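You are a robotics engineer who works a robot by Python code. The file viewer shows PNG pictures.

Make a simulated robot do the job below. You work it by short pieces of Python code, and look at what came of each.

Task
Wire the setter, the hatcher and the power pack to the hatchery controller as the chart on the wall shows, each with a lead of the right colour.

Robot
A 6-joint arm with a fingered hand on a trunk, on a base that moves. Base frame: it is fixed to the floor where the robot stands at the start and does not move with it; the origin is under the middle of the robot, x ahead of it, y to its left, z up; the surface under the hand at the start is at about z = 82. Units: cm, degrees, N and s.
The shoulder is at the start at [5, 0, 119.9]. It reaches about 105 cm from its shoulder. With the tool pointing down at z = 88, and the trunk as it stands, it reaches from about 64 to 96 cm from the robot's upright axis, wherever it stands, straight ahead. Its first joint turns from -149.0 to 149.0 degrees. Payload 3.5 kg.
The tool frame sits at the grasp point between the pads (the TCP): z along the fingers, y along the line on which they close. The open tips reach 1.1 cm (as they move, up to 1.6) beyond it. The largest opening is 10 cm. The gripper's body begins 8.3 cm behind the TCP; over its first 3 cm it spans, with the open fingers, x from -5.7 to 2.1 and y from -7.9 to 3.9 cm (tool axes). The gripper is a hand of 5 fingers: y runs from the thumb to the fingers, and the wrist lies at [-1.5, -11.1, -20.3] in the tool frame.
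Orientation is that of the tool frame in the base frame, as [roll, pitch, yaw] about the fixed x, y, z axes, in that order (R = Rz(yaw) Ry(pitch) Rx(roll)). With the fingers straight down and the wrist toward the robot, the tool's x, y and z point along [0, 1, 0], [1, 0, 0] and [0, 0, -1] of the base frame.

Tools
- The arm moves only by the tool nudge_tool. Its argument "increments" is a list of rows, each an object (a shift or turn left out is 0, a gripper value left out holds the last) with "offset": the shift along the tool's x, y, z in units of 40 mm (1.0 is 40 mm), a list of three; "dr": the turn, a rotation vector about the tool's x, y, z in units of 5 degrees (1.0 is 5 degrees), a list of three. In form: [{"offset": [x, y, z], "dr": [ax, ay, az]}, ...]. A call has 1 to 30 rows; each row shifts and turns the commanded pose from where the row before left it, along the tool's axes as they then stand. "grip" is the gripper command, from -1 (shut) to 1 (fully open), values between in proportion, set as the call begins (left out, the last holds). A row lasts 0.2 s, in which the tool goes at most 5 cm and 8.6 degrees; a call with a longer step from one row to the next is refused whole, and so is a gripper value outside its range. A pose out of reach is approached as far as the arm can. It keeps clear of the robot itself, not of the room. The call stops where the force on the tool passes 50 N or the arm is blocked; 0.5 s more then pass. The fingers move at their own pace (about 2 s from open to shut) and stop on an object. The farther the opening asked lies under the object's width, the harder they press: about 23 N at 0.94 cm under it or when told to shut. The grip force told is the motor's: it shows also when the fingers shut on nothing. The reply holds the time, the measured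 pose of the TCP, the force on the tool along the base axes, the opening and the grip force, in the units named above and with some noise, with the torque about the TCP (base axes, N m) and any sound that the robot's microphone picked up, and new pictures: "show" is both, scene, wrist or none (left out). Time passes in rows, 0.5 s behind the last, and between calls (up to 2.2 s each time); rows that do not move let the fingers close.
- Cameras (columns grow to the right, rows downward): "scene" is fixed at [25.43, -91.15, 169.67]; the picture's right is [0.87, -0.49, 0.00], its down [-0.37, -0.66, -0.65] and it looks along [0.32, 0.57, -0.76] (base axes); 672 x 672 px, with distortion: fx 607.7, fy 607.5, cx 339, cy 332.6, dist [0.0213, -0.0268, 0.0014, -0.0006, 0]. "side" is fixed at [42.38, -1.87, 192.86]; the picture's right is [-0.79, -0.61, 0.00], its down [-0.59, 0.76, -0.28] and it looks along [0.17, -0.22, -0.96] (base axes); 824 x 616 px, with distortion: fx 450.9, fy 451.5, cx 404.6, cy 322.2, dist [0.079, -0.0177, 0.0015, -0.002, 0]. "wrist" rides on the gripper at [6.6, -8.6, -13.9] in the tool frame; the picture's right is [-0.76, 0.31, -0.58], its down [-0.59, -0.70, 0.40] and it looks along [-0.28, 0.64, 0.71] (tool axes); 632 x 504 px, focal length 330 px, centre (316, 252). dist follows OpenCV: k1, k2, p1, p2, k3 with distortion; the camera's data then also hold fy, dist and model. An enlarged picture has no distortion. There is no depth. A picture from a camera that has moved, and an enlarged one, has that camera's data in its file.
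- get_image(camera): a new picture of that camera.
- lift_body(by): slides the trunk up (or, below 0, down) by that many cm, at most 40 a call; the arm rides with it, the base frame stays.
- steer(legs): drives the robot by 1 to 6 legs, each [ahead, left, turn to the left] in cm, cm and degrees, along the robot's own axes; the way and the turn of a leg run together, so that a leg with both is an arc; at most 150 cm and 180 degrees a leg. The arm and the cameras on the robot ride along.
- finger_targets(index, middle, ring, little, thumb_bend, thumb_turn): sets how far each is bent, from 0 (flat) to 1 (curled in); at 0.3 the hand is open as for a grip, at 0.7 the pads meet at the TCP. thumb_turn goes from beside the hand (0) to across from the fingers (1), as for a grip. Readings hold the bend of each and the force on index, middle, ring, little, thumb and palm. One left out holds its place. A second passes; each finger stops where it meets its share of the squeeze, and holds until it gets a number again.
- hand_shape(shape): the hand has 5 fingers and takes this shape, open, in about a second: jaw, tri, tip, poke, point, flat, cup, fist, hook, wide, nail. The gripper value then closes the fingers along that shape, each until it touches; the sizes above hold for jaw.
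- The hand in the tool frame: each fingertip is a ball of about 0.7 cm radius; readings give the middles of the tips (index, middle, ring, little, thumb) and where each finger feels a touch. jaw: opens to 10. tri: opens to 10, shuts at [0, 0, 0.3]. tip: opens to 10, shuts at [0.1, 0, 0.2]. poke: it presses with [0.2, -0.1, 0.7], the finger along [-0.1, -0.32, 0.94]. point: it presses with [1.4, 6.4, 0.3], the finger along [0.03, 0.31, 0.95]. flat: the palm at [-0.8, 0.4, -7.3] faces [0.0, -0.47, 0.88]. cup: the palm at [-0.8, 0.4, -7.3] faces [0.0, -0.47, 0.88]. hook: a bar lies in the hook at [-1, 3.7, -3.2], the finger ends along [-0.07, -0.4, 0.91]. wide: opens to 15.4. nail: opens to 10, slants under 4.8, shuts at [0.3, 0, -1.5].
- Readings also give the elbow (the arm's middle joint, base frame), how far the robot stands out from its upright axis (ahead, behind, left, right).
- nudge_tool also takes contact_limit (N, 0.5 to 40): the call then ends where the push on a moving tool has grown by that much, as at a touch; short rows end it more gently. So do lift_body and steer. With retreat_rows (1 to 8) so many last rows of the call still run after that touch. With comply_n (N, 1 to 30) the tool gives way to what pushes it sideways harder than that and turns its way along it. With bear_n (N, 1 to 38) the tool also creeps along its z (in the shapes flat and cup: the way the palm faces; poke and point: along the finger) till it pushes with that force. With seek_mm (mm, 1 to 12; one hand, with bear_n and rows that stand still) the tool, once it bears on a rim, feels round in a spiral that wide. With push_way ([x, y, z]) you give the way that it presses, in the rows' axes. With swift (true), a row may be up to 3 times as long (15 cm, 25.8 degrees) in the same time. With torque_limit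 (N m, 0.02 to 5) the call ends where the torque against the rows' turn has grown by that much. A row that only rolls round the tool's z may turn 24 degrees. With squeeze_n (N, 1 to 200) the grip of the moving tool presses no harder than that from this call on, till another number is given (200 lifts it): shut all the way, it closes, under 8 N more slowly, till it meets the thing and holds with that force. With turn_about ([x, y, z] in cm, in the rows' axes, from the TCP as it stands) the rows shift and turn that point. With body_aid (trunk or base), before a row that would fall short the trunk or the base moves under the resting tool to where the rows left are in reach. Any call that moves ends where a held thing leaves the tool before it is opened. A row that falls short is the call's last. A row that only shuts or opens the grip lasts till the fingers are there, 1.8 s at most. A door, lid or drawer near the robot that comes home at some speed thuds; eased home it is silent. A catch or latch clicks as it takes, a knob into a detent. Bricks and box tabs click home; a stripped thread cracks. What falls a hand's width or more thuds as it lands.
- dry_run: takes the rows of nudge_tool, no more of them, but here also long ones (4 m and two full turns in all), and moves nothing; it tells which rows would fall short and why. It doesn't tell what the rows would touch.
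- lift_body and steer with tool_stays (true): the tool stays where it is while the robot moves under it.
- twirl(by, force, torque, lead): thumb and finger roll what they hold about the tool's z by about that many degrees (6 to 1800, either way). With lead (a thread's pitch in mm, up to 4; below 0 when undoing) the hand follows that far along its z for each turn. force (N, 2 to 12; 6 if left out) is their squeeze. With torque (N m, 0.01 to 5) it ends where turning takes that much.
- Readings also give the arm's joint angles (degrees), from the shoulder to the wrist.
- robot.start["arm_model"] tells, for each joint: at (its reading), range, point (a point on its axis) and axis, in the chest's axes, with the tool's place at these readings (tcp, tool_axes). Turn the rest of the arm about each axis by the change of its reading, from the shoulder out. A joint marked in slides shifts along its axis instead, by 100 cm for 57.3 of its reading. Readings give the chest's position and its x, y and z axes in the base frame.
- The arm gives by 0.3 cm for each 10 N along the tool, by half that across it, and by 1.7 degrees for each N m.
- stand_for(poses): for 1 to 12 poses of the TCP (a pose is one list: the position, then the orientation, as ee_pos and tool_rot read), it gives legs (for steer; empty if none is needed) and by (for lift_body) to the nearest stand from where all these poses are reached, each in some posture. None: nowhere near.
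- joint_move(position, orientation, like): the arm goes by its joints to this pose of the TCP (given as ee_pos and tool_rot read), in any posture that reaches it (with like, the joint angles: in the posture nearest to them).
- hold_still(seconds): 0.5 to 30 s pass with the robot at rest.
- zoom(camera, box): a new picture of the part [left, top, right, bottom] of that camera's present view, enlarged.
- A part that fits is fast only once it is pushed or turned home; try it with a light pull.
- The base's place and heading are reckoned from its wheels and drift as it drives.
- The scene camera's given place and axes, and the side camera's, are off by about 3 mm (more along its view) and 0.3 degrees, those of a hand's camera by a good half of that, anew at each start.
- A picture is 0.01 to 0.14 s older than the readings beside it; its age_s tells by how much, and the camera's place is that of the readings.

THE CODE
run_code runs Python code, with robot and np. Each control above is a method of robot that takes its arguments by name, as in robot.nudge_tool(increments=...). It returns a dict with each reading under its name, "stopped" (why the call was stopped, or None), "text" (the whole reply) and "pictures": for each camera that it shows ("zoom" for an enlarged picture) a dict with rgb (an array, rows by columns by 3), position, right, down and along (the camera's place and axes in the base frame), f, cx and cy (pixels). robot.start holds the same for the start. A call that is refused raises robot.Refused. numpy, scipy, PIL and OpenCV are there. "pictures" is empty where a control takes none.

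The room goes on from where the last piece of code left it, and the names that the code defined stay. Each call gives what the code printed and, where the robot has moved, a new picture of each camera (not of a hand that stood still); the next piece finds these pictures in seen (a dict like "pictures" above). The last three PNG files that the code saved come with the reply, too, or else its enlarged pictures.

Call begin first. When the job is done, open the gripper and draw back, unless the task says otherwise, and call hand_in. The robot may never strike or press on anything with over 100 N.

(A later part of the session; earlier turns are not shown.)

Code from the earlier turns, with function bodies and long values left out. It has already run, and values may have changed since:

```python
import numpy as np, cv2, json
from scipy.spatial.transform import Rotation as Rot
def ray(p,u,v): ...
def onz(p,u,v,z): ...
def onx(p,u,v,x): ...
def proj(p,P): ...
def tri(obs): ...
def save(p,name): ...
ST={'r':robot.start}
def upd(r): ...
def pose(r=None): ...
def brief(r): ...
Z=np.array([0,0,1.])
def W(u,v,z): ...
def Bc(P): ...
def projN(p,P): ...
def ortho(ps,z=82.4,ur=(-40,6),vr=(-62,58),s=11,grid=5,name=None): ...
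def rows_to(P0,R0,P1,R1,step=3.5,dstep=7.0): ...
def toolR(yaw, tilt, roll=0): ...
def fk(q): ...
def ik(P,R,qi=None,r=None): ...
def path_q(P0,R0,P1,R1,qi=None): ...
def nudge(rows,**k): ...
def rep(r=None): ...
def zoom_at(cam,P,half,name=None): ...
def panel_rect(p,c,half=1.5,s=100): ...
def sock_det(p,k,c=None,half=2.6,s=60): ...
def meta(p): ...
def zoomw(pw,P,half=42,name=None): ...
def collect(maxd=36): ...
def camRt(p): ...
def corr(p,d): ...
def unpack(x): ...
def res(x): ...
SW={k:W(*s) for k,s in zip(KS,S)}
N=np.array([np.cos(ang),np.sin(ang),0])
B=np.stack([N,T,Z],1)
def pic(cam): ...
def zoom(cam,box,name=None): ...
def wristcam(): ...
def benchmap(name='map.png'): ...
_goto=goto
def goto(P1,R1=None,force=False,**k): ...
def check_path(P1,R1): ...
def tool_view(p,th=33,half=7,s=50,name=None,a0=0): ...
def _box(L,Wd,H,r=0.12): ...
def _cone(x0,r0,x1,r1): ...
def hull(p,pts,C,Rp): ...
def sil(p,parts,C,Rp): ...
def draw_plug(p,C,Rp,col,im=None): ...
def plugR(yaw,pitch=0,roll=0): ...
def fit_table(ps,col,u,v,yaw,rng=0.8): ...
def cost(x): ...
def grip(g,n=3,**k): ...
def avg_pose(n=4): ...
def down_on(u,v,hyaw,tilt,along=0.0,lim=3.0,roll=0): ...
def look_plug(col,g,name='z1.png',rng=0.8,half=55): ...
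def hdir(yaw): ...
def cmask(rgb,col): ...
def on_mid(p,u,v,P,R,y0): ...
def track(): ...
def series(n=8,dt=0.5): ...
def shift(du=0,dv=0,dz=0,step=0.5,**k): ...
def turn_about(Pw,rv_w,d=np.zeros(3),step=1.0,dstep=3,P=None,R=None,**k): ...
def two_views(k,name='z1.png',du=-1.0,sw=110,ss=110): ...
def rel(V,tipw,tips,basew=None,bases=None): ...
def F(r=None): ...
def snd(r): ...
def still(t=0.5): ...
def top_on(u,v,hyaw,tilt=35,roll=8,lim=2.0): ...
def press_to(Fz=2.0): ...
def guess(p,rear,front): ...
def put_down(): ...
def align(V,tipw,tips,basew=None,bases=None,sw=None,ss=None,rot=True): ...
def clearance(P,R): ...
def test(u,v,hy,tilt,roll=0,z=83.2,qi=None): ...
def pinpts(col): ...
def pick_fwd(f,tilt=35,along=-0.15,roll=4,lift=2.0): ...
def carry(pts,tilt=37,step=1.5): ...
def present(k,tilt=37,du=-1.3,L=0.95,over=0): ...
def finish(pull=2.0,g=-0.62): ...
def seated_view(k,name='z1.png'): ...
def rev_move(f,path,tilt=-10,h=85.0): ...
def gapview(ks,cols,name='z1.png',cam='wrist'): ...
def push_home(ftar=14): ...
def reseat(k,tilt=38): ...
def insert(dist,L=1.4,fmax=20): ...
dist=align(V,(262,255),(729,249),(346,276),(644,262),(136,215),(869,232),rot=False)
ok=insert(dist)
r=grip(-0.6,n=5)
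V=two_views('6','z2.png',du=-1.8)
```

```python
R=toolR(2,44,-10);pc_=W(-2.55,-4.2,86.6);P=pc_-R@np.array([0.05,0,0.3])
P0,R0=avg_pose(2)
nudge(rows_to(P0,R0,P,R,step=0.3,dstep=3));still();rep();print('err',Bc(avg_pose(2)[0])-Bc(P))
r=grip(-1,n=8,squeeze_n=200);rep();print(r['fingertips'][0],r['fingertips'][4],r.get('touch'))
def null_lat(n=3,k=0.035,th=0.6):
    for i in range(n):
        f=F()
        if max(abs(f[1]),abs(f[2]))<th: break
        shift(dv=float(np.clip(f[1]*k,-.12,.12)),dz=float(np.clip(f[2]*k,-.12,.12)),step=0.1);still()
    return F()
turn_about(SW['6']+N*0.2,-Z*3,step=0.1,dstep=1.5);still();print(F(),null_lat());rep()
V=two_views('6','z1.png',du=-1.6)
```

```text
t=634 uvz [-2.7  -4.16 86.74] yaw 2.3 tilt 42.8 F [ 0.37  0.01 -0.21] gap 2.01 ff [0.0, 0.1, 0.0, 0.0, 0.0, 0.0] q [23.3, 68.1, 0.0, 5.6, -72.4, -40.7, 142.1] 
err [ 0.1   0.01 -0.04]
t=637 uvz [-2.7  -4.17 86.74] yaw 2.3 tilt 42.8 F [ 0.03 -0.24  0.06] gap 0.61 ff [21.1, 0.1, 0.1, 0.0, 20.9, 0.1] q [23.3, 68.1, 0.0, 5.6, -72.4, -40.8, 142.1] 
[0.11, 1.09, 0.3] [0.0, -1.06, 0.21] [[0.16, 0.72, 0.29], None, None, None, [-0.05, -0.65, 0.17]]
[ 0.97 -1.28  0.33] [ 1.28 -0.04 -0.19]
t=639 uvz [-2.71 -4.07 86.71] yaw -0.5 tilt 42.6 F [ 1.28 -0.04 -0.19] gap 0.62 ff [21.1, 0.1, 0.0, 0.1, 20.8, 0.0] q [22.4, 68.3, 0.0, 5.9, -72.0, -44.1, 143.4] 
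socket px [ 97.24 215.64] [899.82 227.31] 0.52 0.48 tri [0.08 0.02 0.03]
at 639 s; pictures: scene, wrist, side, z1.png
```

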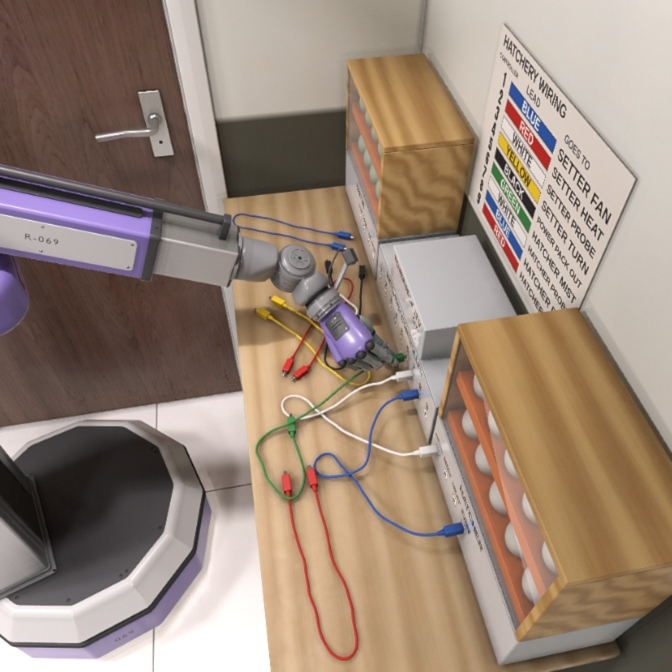

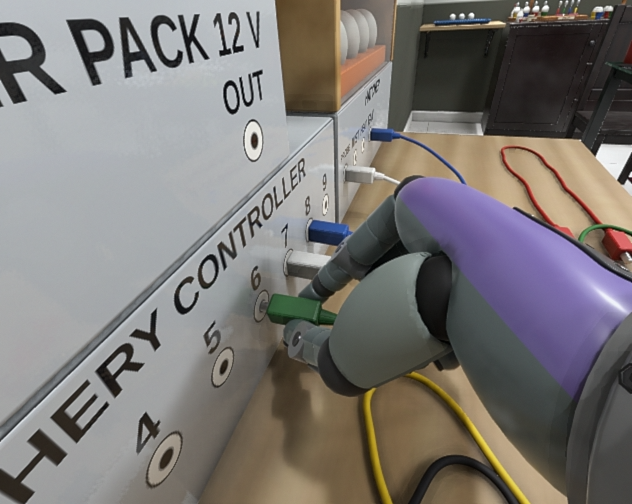

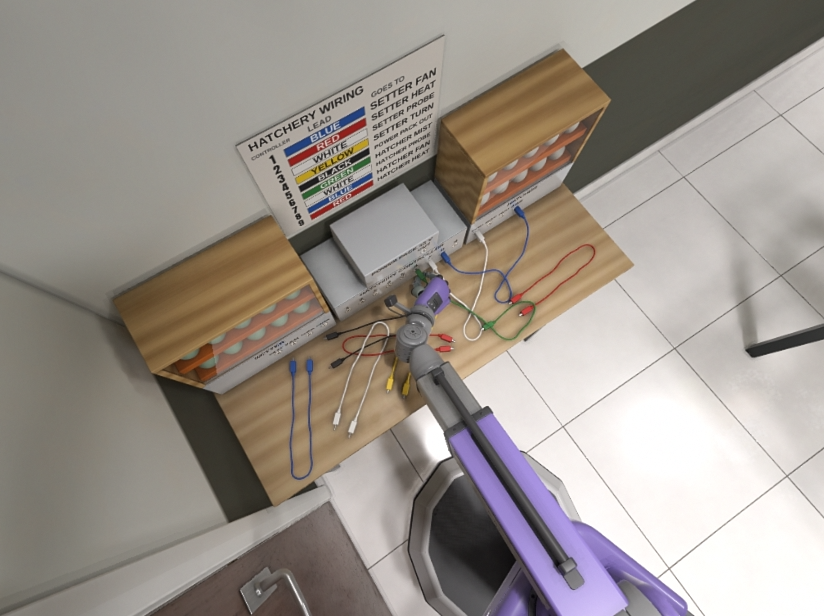

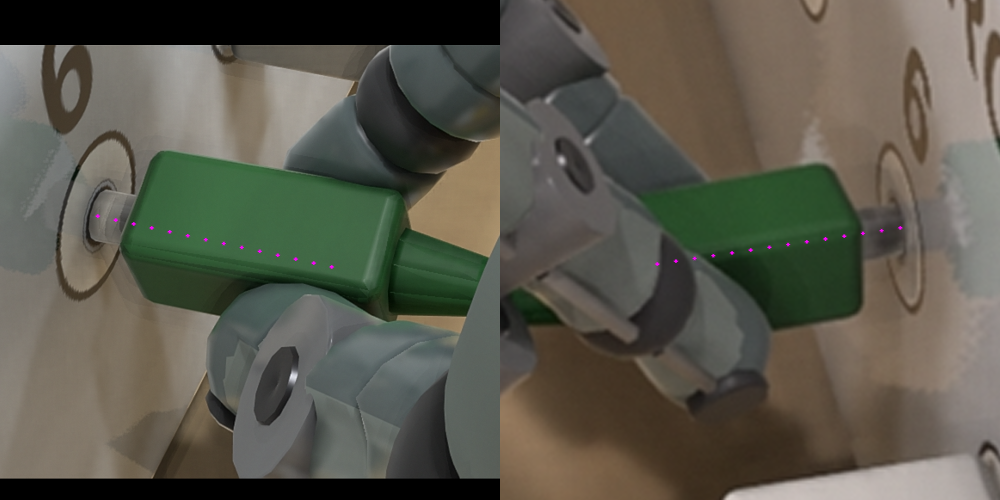

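```python
def push(fmax=22,fend=13,maxn=20):
    log=[];ok=False
    for i in range(maxn):
        f=F();lat=np.clip(f[1:]*0.025*(np.abs(f[1:])>0.7),-0.06,0.06)
        r=shift(du=0.17,dv=float(lat[0]),dz=float(lat[1]),step=0.1);s=snd(r);r=still();s+=snd(r)
        tx=r['fingertips'][4][0]-r['fingertips'][0][0]
        print(Bc(pose()[0]),F(),'thumb %.2f'%tx,r['finger forces'][0],s)
        ok=ok or any('snap' in x for x in s)
        if ok and F()[0]<-fend: break
        if F()[0]<-fmax or tx<-0.6: break
    return ok
shift(dv=0.06,step=0.1);still()
ok=push()
V=two_views('6','z1.png',du=-1.6)
```

```text
[-2.77 -4.02 86.8 ] [-2.88 -1.72  0.24] thumb -0.11 22.2 []
[-2.71 -4.11 86.79] [-4.85 -0.97 -0.05] thumb -0.26 22.1 []
[-2.61 -4.23 86.75] [-8.5  -1.89 -0.36] thumb -0.25 22.5 []
[-2.56 -4.11 86.81] [-10.44  -0.91   0.38] thumb -0.26 21.8 []
[-2.4  -4.18 86.75] [-13.02  -0.49   0.01] thumb -0.30 21.7 []
[-2.07 -4.11 86.81] [-9.53  0.2  -0.07] thumb -0.18 21.9 ['heard: snap']
[-2.02 -4.17 86.73] [-13.85   0.58   0.4 ] thumb -0.18 21.7 []
socket px [120.15 211.44] [900.57 227.49] 0.27 0.26 tri [-0.05 -0.08  0.08]
at 648 s; pictures: scene, wrist, side, z1.png
```

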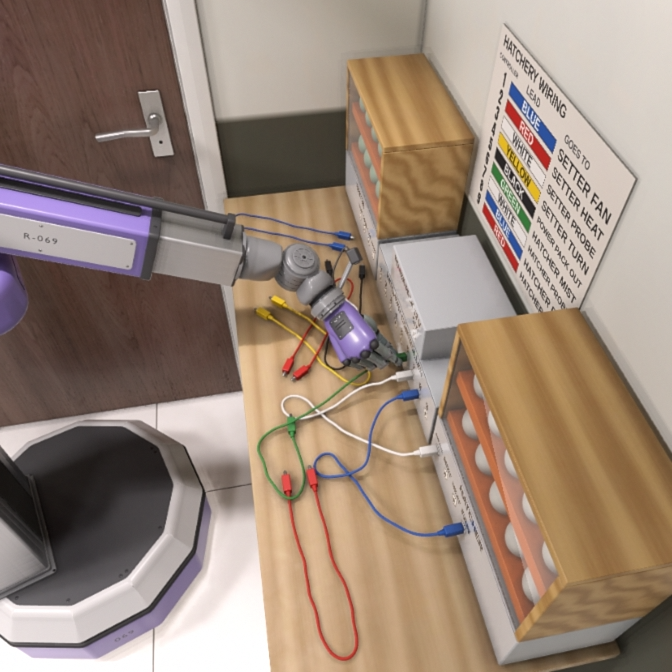

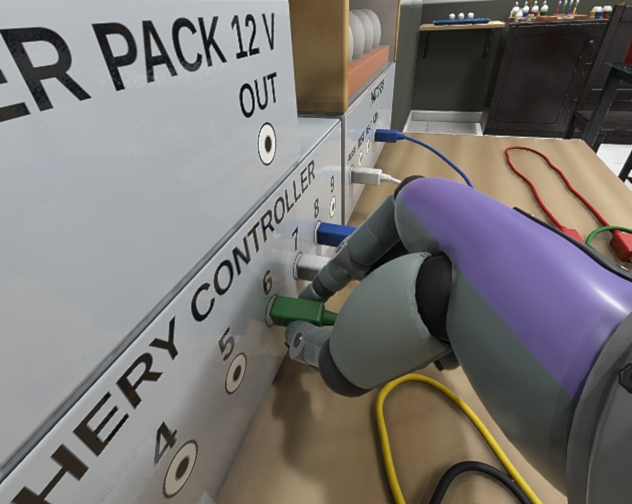

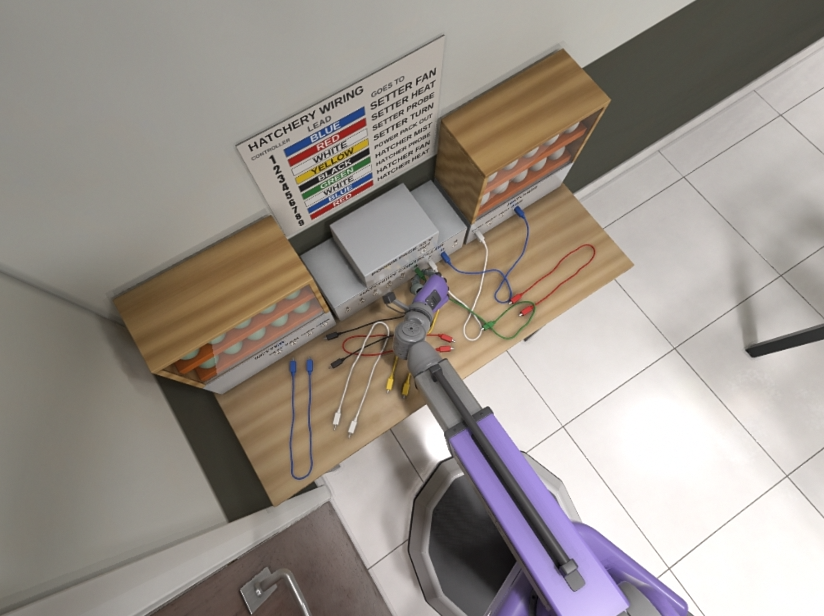

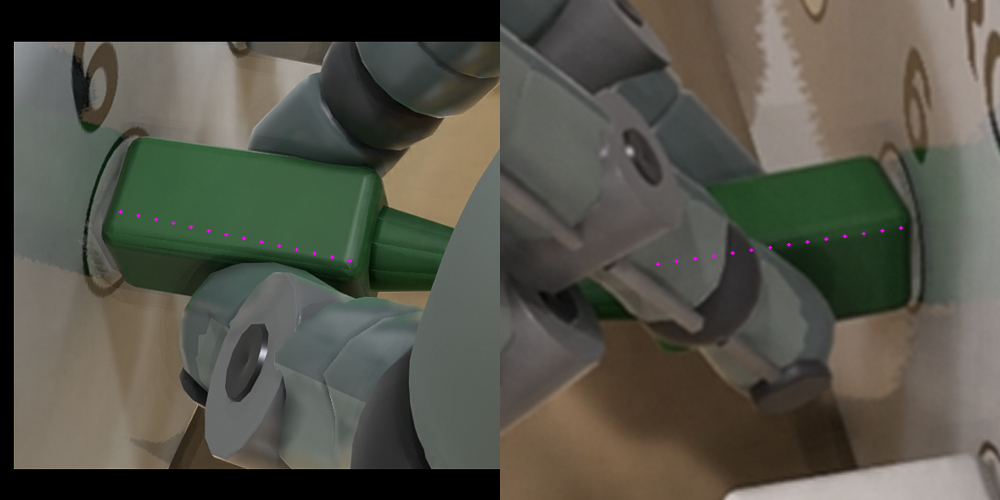

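```python
finish()
goto(W(-7,-6,93),toolR(0,36));goto(W(-9,-8,93),toolR(45,35));goto(W(-14,-16,93),toolR(85,35));goto(W(-21.4,-17,89.5),toolR(90,35),fix=1);rep()
f,fill,im=look_plug('green',(-21.4,-11.6,90),name='z2.png',half=70)
p=zoom_at('scene',W(-21,-15,82.5),75,'z3.png')
```

```text
pull [(-2.31, -6.9), (-2.3, 0.3), (-2.31, 1.5), (-2.33, 3.8)]
rest F [0.68 0.6  0.5 ]
[] [0.1, 0.0, 0.0, 0.1, 0.0, 0.1] 2.05
[0.1, 0.0, 0.0, 0.0, 0.0, 0.0] []
t=661 uvz [-5.06 -4.39 91.24] yaw -0.5 tilt 42.7 F [ 0.08  0.09 -0.04] gap 2.17 ff [0.0, 0.0, 0.1, 0.0, 0.0, 0.0] q [22.7, 71.8, 0.0, 3.8, -68.6, -44.9, 138.5] 
t=668 uvz [-21.37 -16.91  89.55] yaw 89.9 tilt 35.0 F [-0.41 -0.03  0.4 ] gap 2.17 ff [0.1, 0.0, 0.0, 0.0, 0.0, 0.1] q [65.9, 75.9, 0.0, 6.8, 50.5, -76.7, -47.9] 
plug green [-21.59 -11.5   85.58] fill 0.99
at 668 s; pictures: scene, wrist, side, z2.png, z3.png
```

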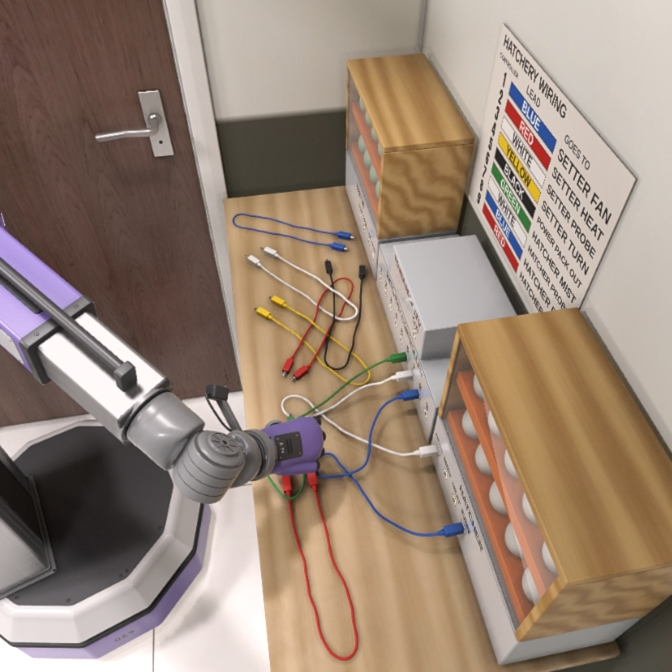

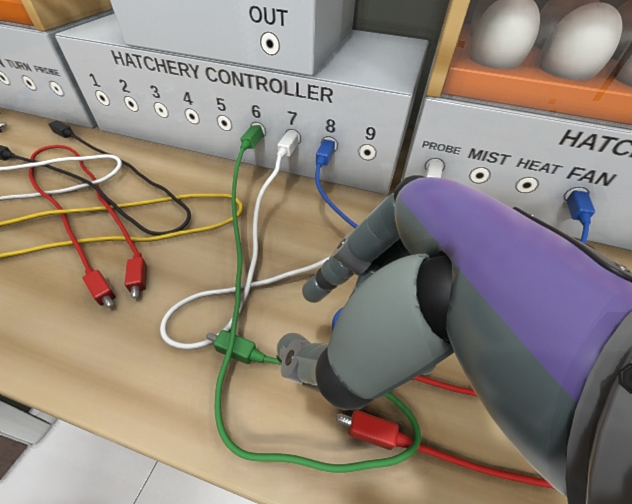

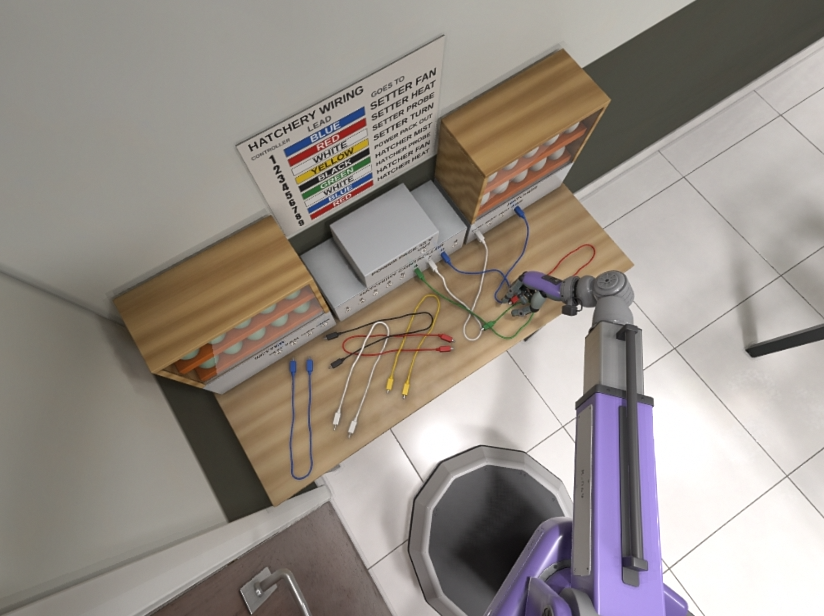

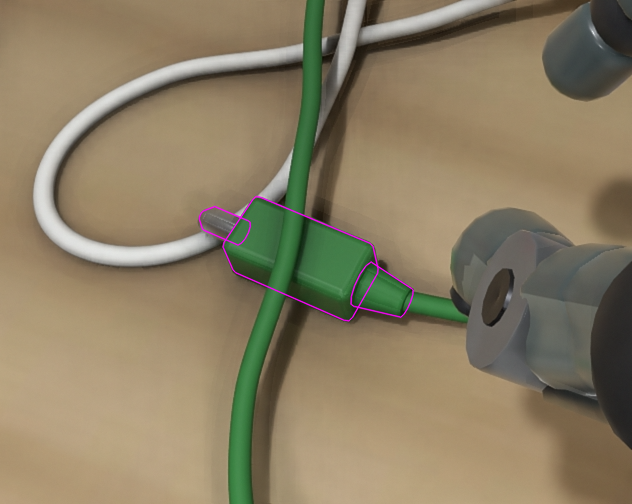

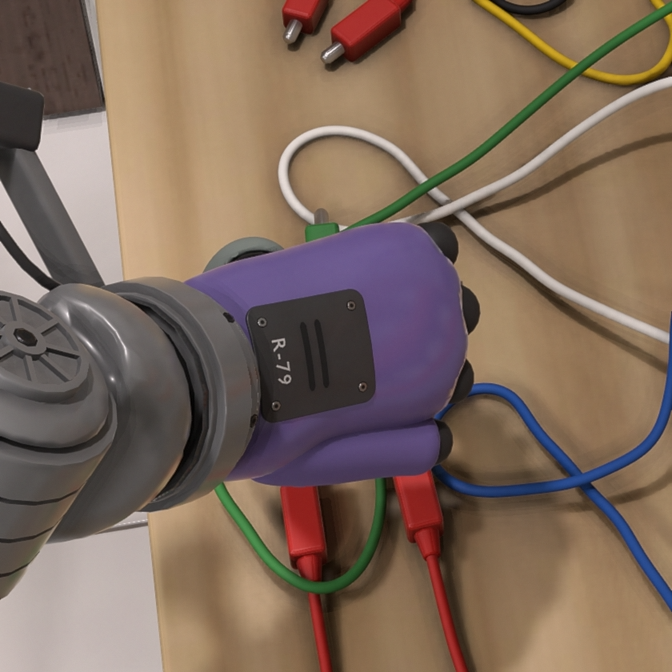

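```python
a=hdir(f[2]);R=toolR(f[2],10,3);c=W(f[0],f[1],0)
grip(-0.45)
goto(c-a*2.6+Z*86,R,fix=1);goto(c-a*2.6+Z*84.2,R,step=0.7,fix=1);_goto(c-a*2.6+Z*83.55,R,step=0.15,contact_limit=2.5);rep()
d=(a*5.0)@B;shift(du=d[0],dv=d[1],step=0.3,contact_limit=3);rep()
d=(-a*2)@B;shift(du=d[0],dv=d[1],dz=0.3,step=0.5);shift(dz=4,step=1);grip(-0.56)
goto(c-a*5+Z*89,toolR(f[2],35),fix=1)
f,fill,im=look_plug('green',f,name='z2.png',half=70)
```

```text
t=674 uvz [-21.79 -14.14  83.59] yaw 85.5 tilt 9.8 F [-0.22  0.35 -0.6 ] gap 2.87 ff [0.1, 0.0, 0.0, 0.1, 0.0, 0.0] q [56.7, 72.5, 0.0, 2.9, 32.4, -52.0, -45.7] 
t=677 uvz [-21.47  -9.33  83.59] yaw 85.5 tilt 9.9 F [-0.47 -0.48  1.1 ] gap 2.88 ff [0.0, 0.1, 0.0, 0.1, 0.0, 0.0] q [51.8, 71.6, 0.0, 1.4, 31.0, -48.8, -41.1] 
plug green [-15.87 -12.73  -7.65] fill 0.88
at 683 s; pictures: scene, wrist, side, z2.png
```

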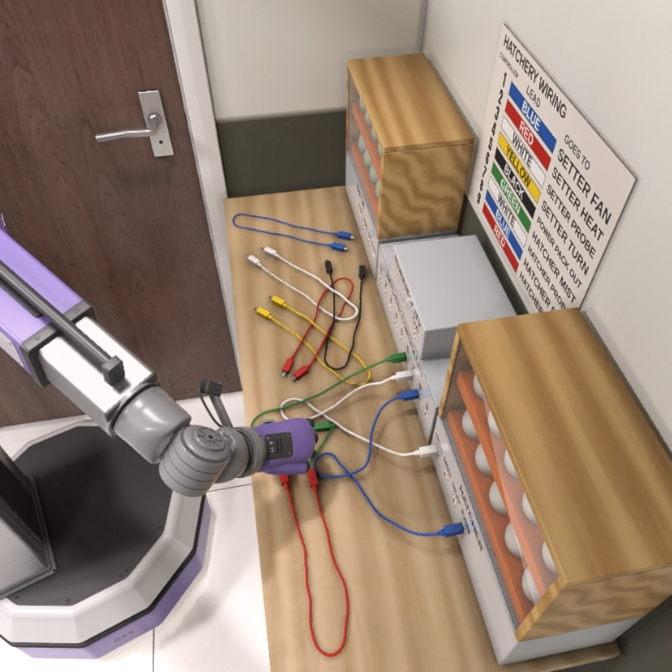

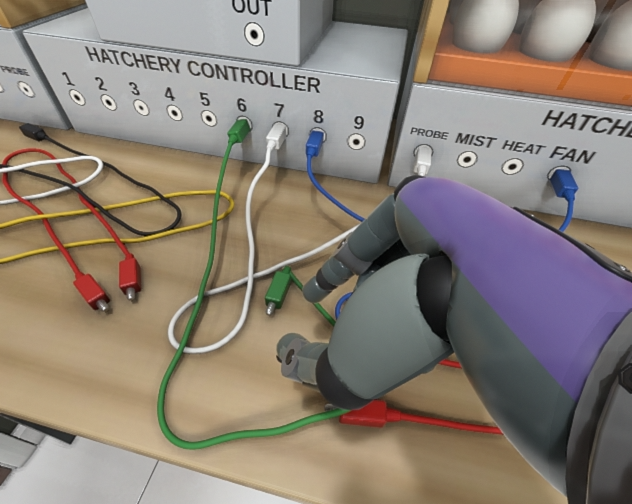

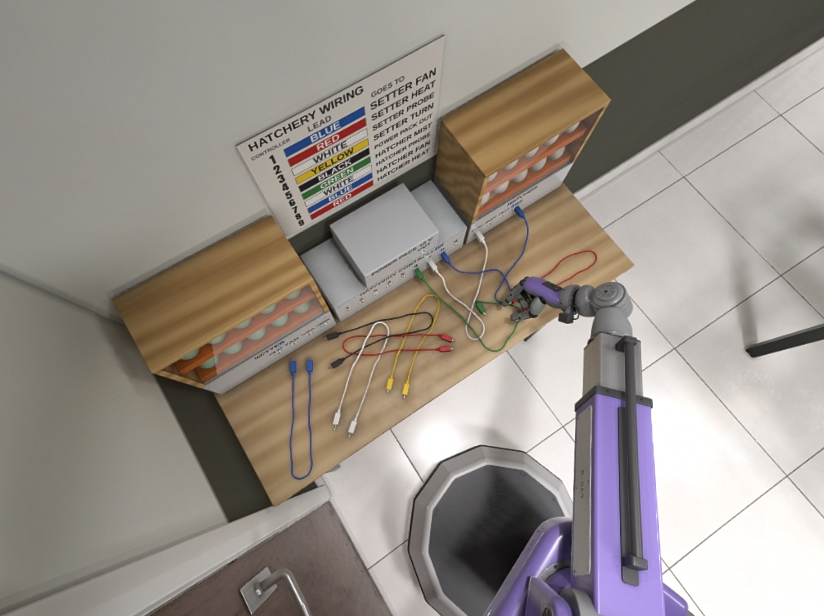

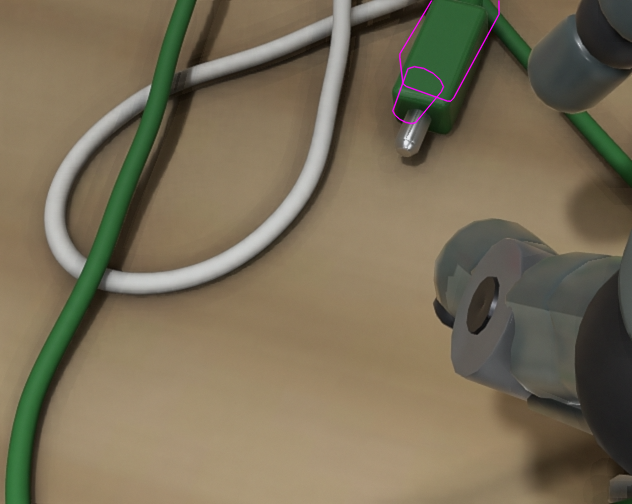

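```python
g=guess(wristcam(),(283,276),(272,303));print(np.array(g))
f,fill,im=look_plug('green',g,name='z2.png',half=70)
for th_ in (28,32,36): test(*np.round(f,1),th_,4)
goto(W(-20,-30,96),toolR(85,25));goto(W(-22,-48,100),toolR(70,15));benchmap();
```

```text
[-16.8  -12.46 178.85]
plug green [-16.69 -12.77 177.83] fill 0.86
(np.float64(-16.7), np.float64(-12.8), np.float64(177.8), 28, 4) ('wrist', 1.6) [  47.38   75.88    0.     16.77   20.66 -112.48 -104.51]
(np.float64(-16.7), np.float64(-12.8), np.float64(177.8), 32, 4) ('wrist', 0.4) [  47.02   75.5     0.     17.48   20.03 -115.12 -102.21]
(np.float64(-16.7), np.float64(-12.8), np.float64(177.8), 36, 4) ('wrist', -0.7) [  46.69   75.08    0.     18.18   19.5  -117.75  -99.94]
at 687 s; pictures: scene, wrist, side, z2.png, map.png
```

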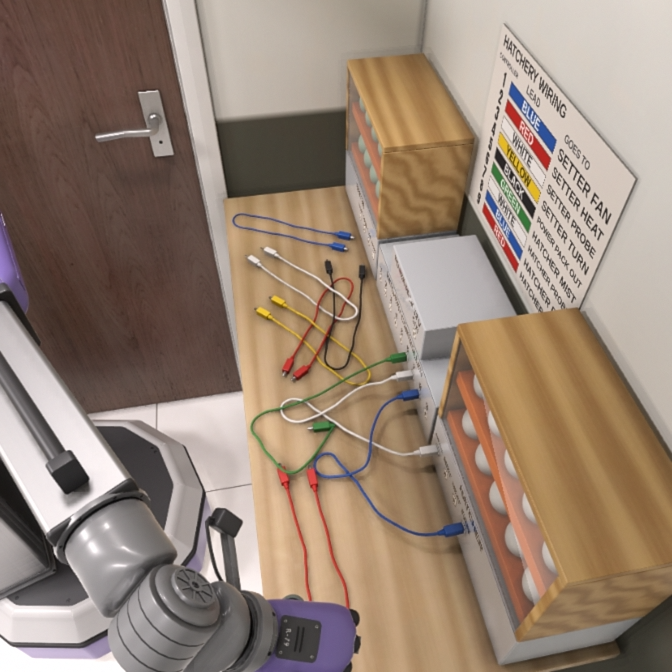

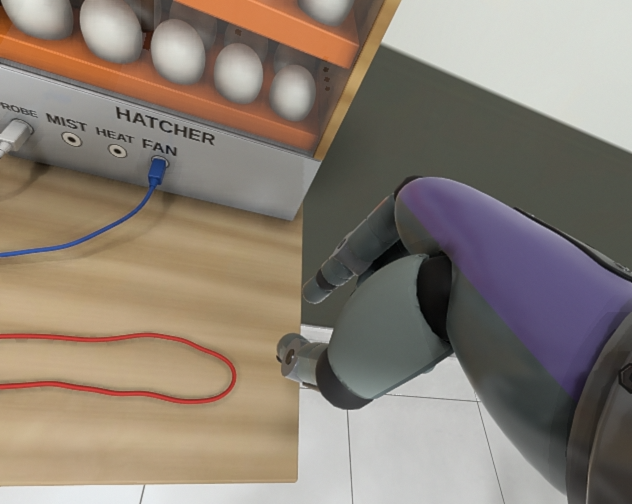

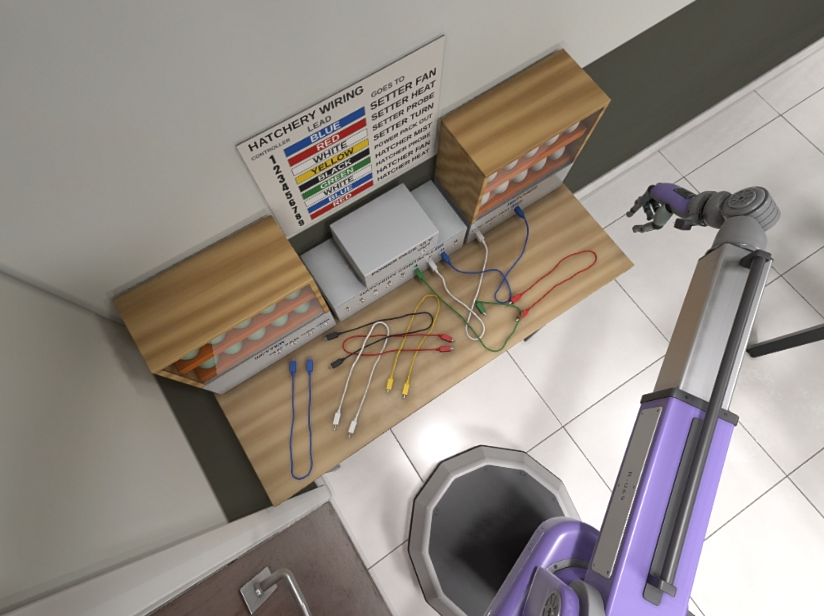

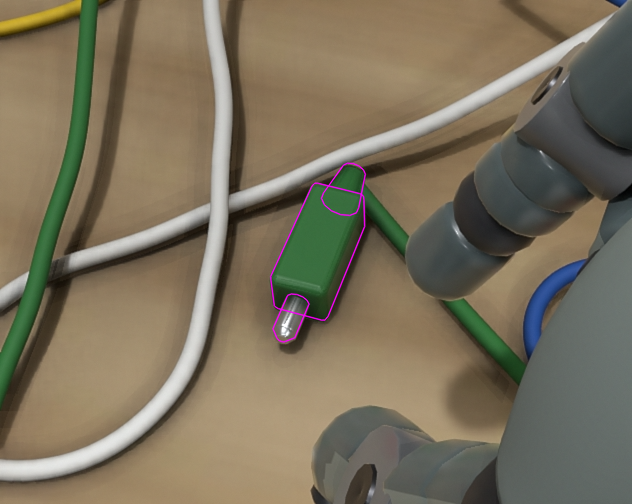

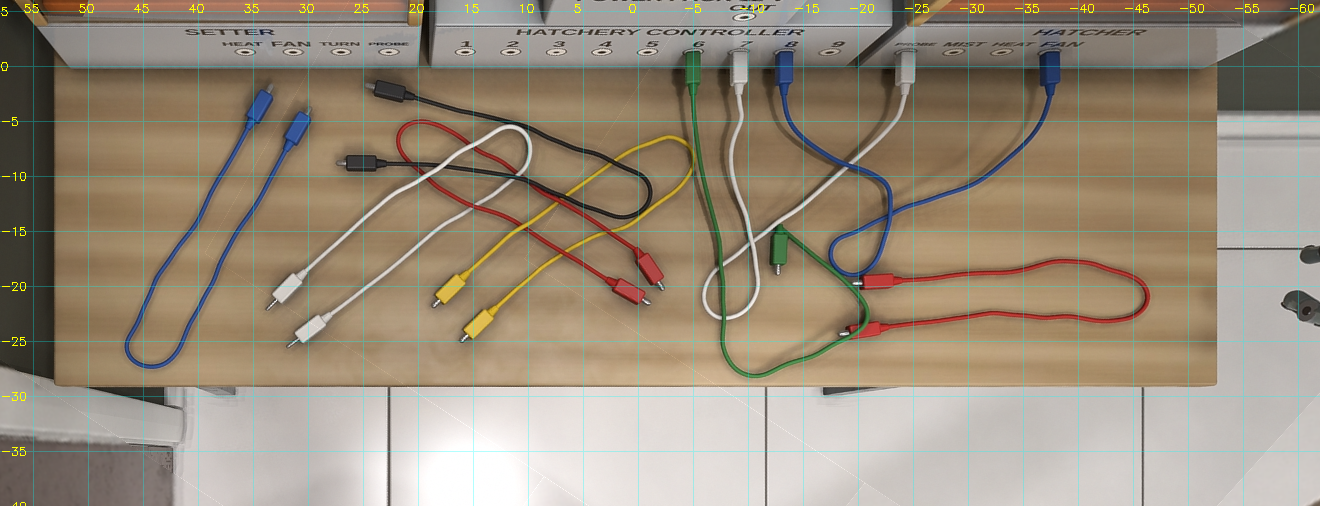

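```python
goto(W(-22,-28,95),toolR(85,25));goto(W(-21,-17,89.5),toolR(120,22),fix=1);rep()
f,fill,im=look_plug('green',f,name='z2.png',half=70)
grip(-0.63);print(ST['r']['fingertips'][0],ST['r']['fingertips'][4])
goto(W(f[0]-1,f[1],87),toolR(f[2],28,4));rep()
down_on(f[0],f[1]-0.12,f[2],28,along=0.4,roll=4)
p=zoom('wrist',[215,245,395,389],'z3.png')
```

```text
t=691 uvz [-20.93 -16.99  89.52] yaw 120.1 tilt 22.0 F [-0.16 -0.16 -0.6 ] gap 2.07 ff [0.0, 0.1, 0.1, 0.0, 0.0, 0.0] q [61.9, 79.2, 0.0, 9.3, 41.4, -88.5, -70.5] 
plug green [-16.85 -12.65 180.58] fill 0.79
[0.06, 1.61, 0.34] [0.13, -1.66, 0.27]
Traceback (most recent call last):
  File "code61", line 5, in <module>
    goto(W(f[0]-1,f[1],87),toolR(f[2],28,4));rep()
    ~~~~^^^^^^^^^^^^^^^^^^^^^^^^^^^^^^^^^^^^
  File "code16", line 7, in goto
    if bad: raise RuntimeError('path out of range %s end q %s'%(bad,q))
            ^^^^^^^^^^^^^^^^^^^^^^^^^^^^^^^^^^^^^^^^^^^^^^^^^^^^^^^^^^^
RuntimeError: path out of range [(5, -115.9, -97.0)] end q [  47.21   78.64    0.     15.7    19.44 -115.94 -106.09]
at 691 s; pictures: scene, wrist, side, z2.png
```

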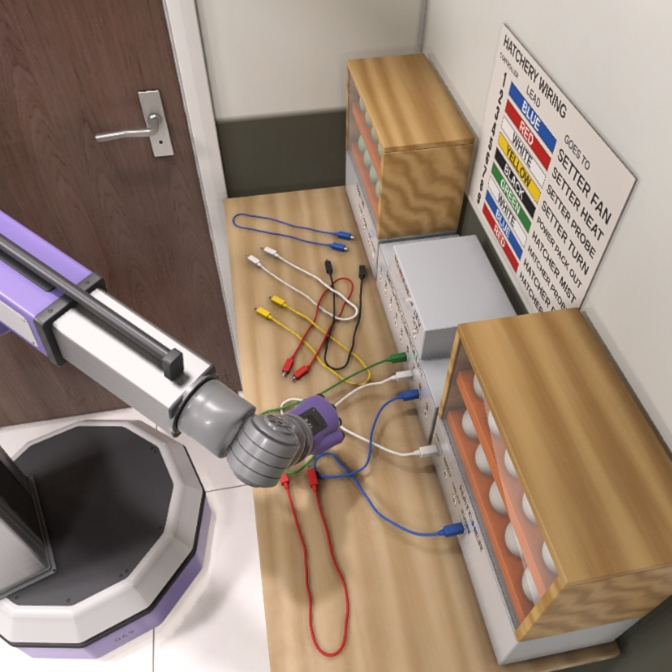

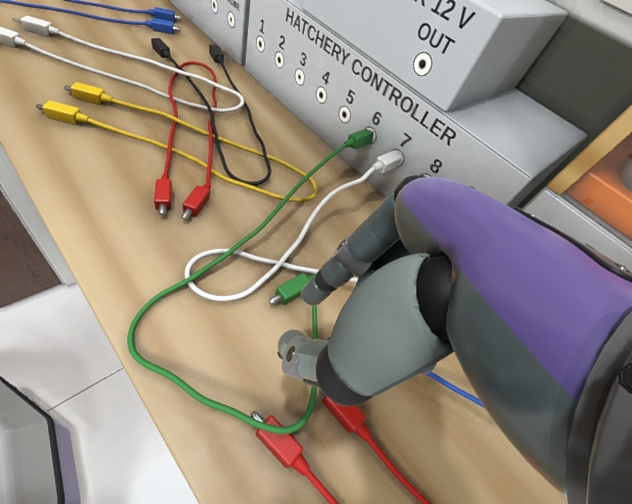

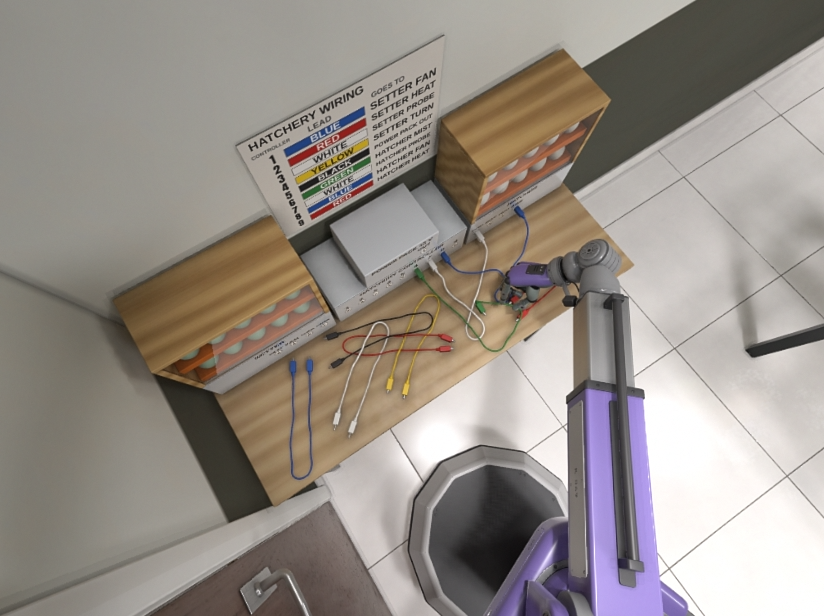

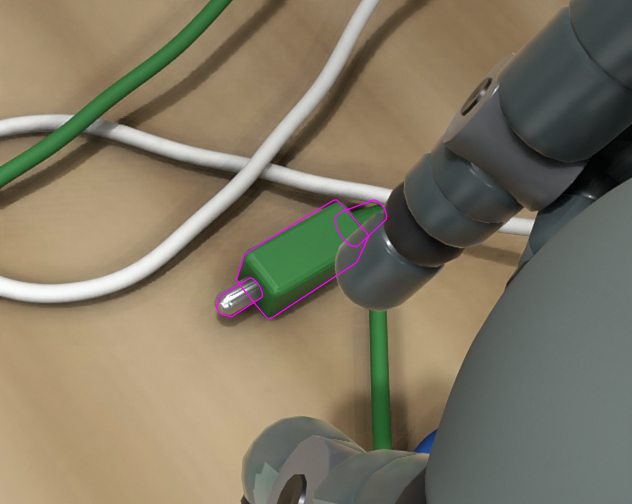

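```python
goto(W(f[0]-1,f[1],86),toolR(177,27,4));rep()
down_on(-16.8,-12.8,177,27,along=0.4,roll=4)
p=zoom('wrist',[215,245,395,389],'z3.png')
```

```text
t=692 uvz [-20.63 -16.91  89.51] yaw 121.1 tilt 22.1 F [ 0.32  0.   -1.6 ] gap 1.83 ff [0.0, 0.1, 0.0, 0.0, 0.0, 0.1] q [61.7, 79.2, 0.0, 9.4, 41.3, -89.0, -71.1] 
t=709 uvz [-20.65 -16.92  89.47] yaw 121.8 tilt 22.1 F [ 0.19  1.01 -0.4 ] gap 1.83 ff [0.0, 0.0, 0.0, 0.1, 0.1, 0.1] q [61.6, 79.1, 0.0, 9.4, 41.3, -89.3, -71.5] 
err [-3.63 -4.15] touch None
at 709 s; pictures: scene, wrist, side, z3.png
```

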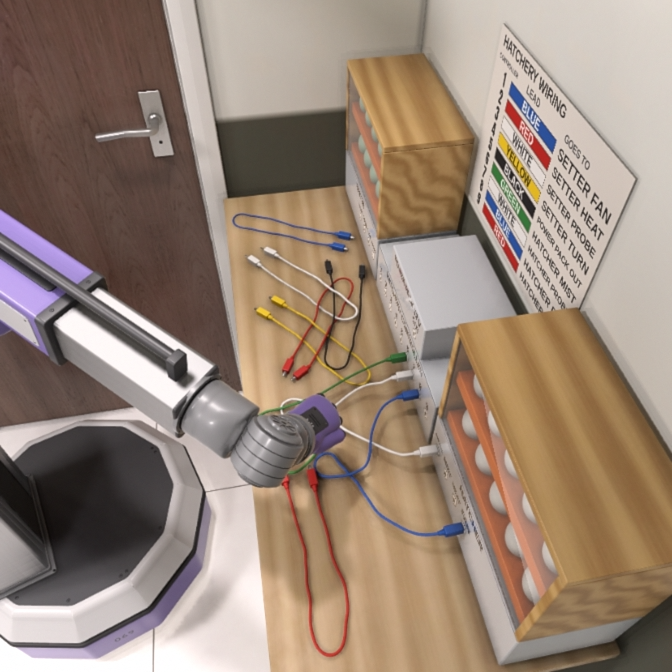

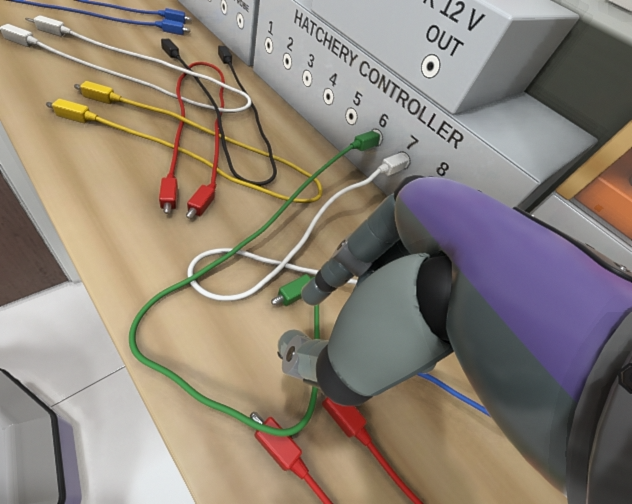

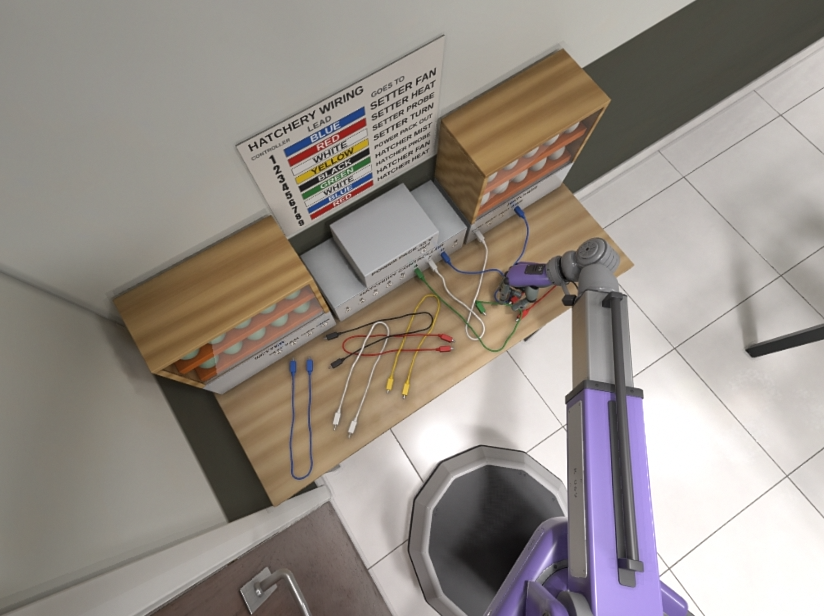

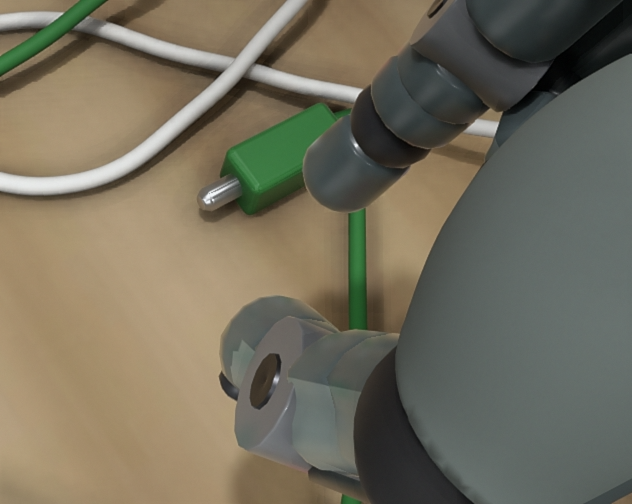

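```python
print(ST['r']['text'])
P0,R0=pose()
r=robot.dry_run(increments=rows_to(P0,R0,W(-17.8,-12.7,86),toolR(177,27,4)));print(r['text'])
```

```text
time_s: 708.7
ee_pos: [44.0, -44.59, 89.47]
tool_rot: [-179.9, -22.1, 103.1]
contact_force: [0.5, 0.9, -0.4]
moment: [0.02, 0.01, -0.01]
finger_gap: 1.83
gripper_force: 0.0
shape: tip
bend: [0.61, 0.91, 0.94, 0.96, 0.63, 1.0]
finger forces: [0.0, 0.0, 0.0, 0.1, 0.1, 0.1]
fingertips: [[0.06, 1.61, 0.34], [-0.94, -1.14, -3.2], [-2.4, -1.65, -4.06], [-3.31, -1.47, -4.95], [0.13, -1.66, 0.27]]
joint angles: [61.6, 79.1, 0.0, 9.4, 41.3, -89.3, -71.5]
elbow: [30.29, -47.04, 109.63]
joints allow a turn about the tool's z of: [170.0, 0.0]
trunk travel left (down, up): [-69.4, 1.6]
robot x, y, heading: [0.05, 0.22, -0.1]
stands out: [49.1, 31.0, 31.0, 61.5]
chest position: [0.04, -0.07, 119.75]
chest axes: [[1.0, 0.0, -0.0002], [0.0, 1.0, 0.0006], [0.0002, -0.0006, 1.0]]
would fall short: row 1, 2, 3, 4, 5, 6, 7, 8 (row 1: the arm would meet the robot's body; short by 0.8 cm and 7.0 degrees; no clear posture reaches the last pose from here; it does with the base 20.0 cm ahead and 0.0 to the left; it does with the tool turned by [5.0, -14.0, -4.0] degrees about the base axes; with body_aid the robot looks for a place from which the rows are in reach)
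fingertips at the last pose, as now bent (base frame): [[48.4, -39.9, 85.7], [49.7, -43.2, 88.6], [51.2, -44.3, 88.7], [52.3, -44.6, 89.0], [47.2, -43.0, 85.9]]
at 709 s; pictures: scene, wrist, side
```

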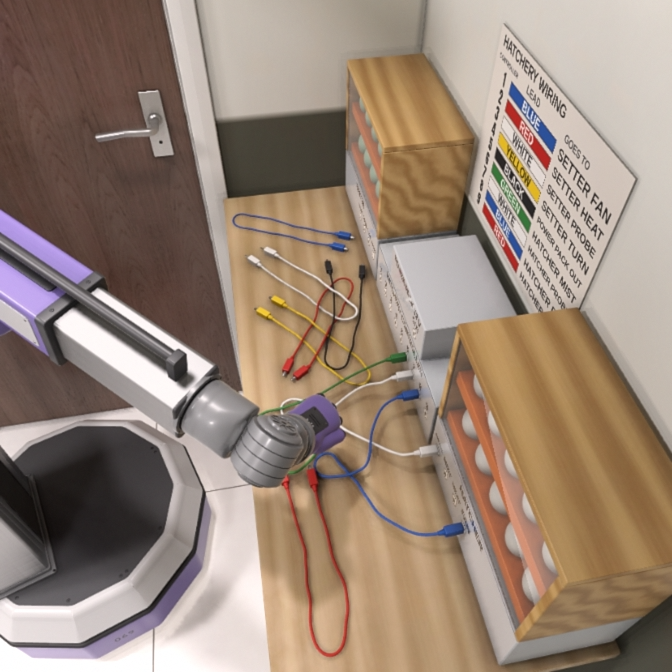

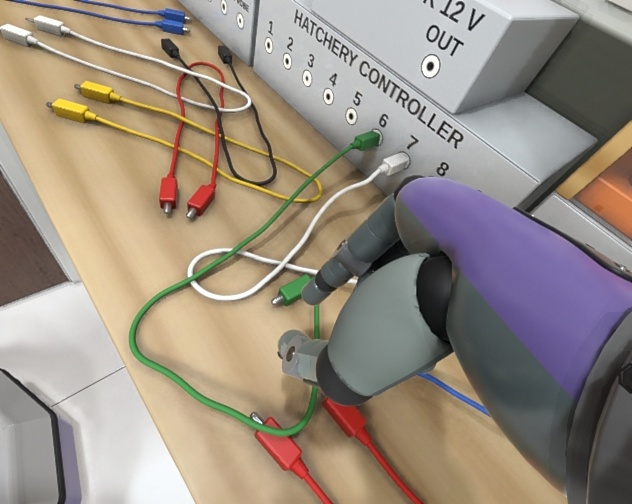

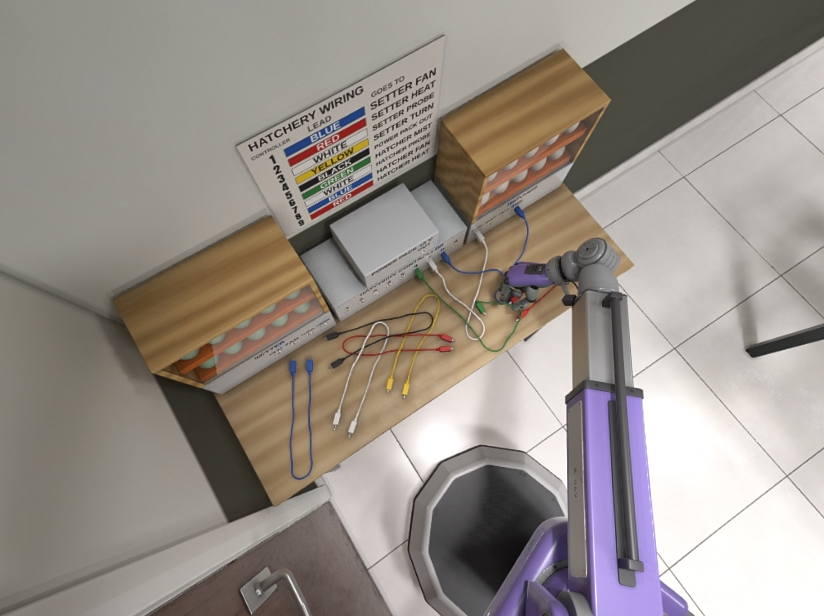

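```python
def goto(P1,R1=None,force=False,**k):
    P0,R0=pose()
    if R1 is None: R1=R0
    P1=np.array(P1,float)
    if not force and (np.linalg.norm(P1-P0)>1.0 or Rot.from_matrix(R0.T@R1).magnitude()>0.05):
        rows=rows_to(P0,R0,P1,R1,5,8)
        t=robot.dry_run(increments=rows[:30])['text']
        if 'would fall short' in t: raise RuntimeError(t.split('\n')[0])
    r=_goto(P1,R1,**k)
    if not r['stopped'] and np.linalg.norm(pose()[0]-P1)>1.2: raise RuntimeError('did not arrive: %s vs %s'%(Bc(pose()[0]),Bc(P1)))
    return r
P0,R0=pose();print(robot.dry_run(increments=rows_to(P0,R0,P0,toolR(115,0)))['text'])
goto(W(-20.6,-17,89.5),toolR(115,0));rep()
goto(W(-17.8,-12.8,87),toolR(178,0,4));rep()
down_on(-16.8,-12.8,178,0,along=0.3,roll=4)
p=zoom('wrist',[215,245,395,389],'z3.png')
```

```text
every row is in reach
fingertips at the last pose, as now bent (base frame): [[45.5, -44.3, 89.2], [42.8, -45.5, 92.7], [42.6, -47.1, 93.6], [42.8, -48.0, 94.4], [42.2, -44.7, 89.2]]
t=710 uvz [-20.65 -16.95  89.54] yaw 114.6 tilt 0.1 F [-0.19  0.25  0.2 ] gap 1.82 ff [0.0, 0.0, 0.0, 0.0, 0.1, 0.0] q [59.4, 79.6, 0.0, 4.4, 36.7, -67.0, -76.3] 
t=712 uvz [-17.81 -12.74  86.84] yaw 178.2 tilt 0.1 F [ 0.44 -0.38 -0.1 ] gap 1.82 ff [0.1, 0.1, 0.0, 0.0, 0.0, 0.0] q [51.2, 79.7, 0.0, 10.7, 28.1, -97.2, -121.6] 
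STOP stopped in row 9: the force on the tool changed by as much as was asked; the commanded pose now lies on the row's line, as far along as the tool got
t=718 uvz [-16.92 -12.71  83.49] yaw 178.3 tilt 0.2 F [ 0.35 -0.09  1.3 ] gap 1.78 ff [0.0, 0.2, 0.0, 0.0, 0.0, 0.1] q [50.8, 77.0, 0.0, 11.5, 28.2, -94.7, -122.4] stopped in row 9: the force on the tool changed by as much as was asked; the commanded pose now lies on the row's line, as far along as the tool got
err [0.13 0.06] touch None
at 718 s; pictures: scene, wrist, side, z3.png
```

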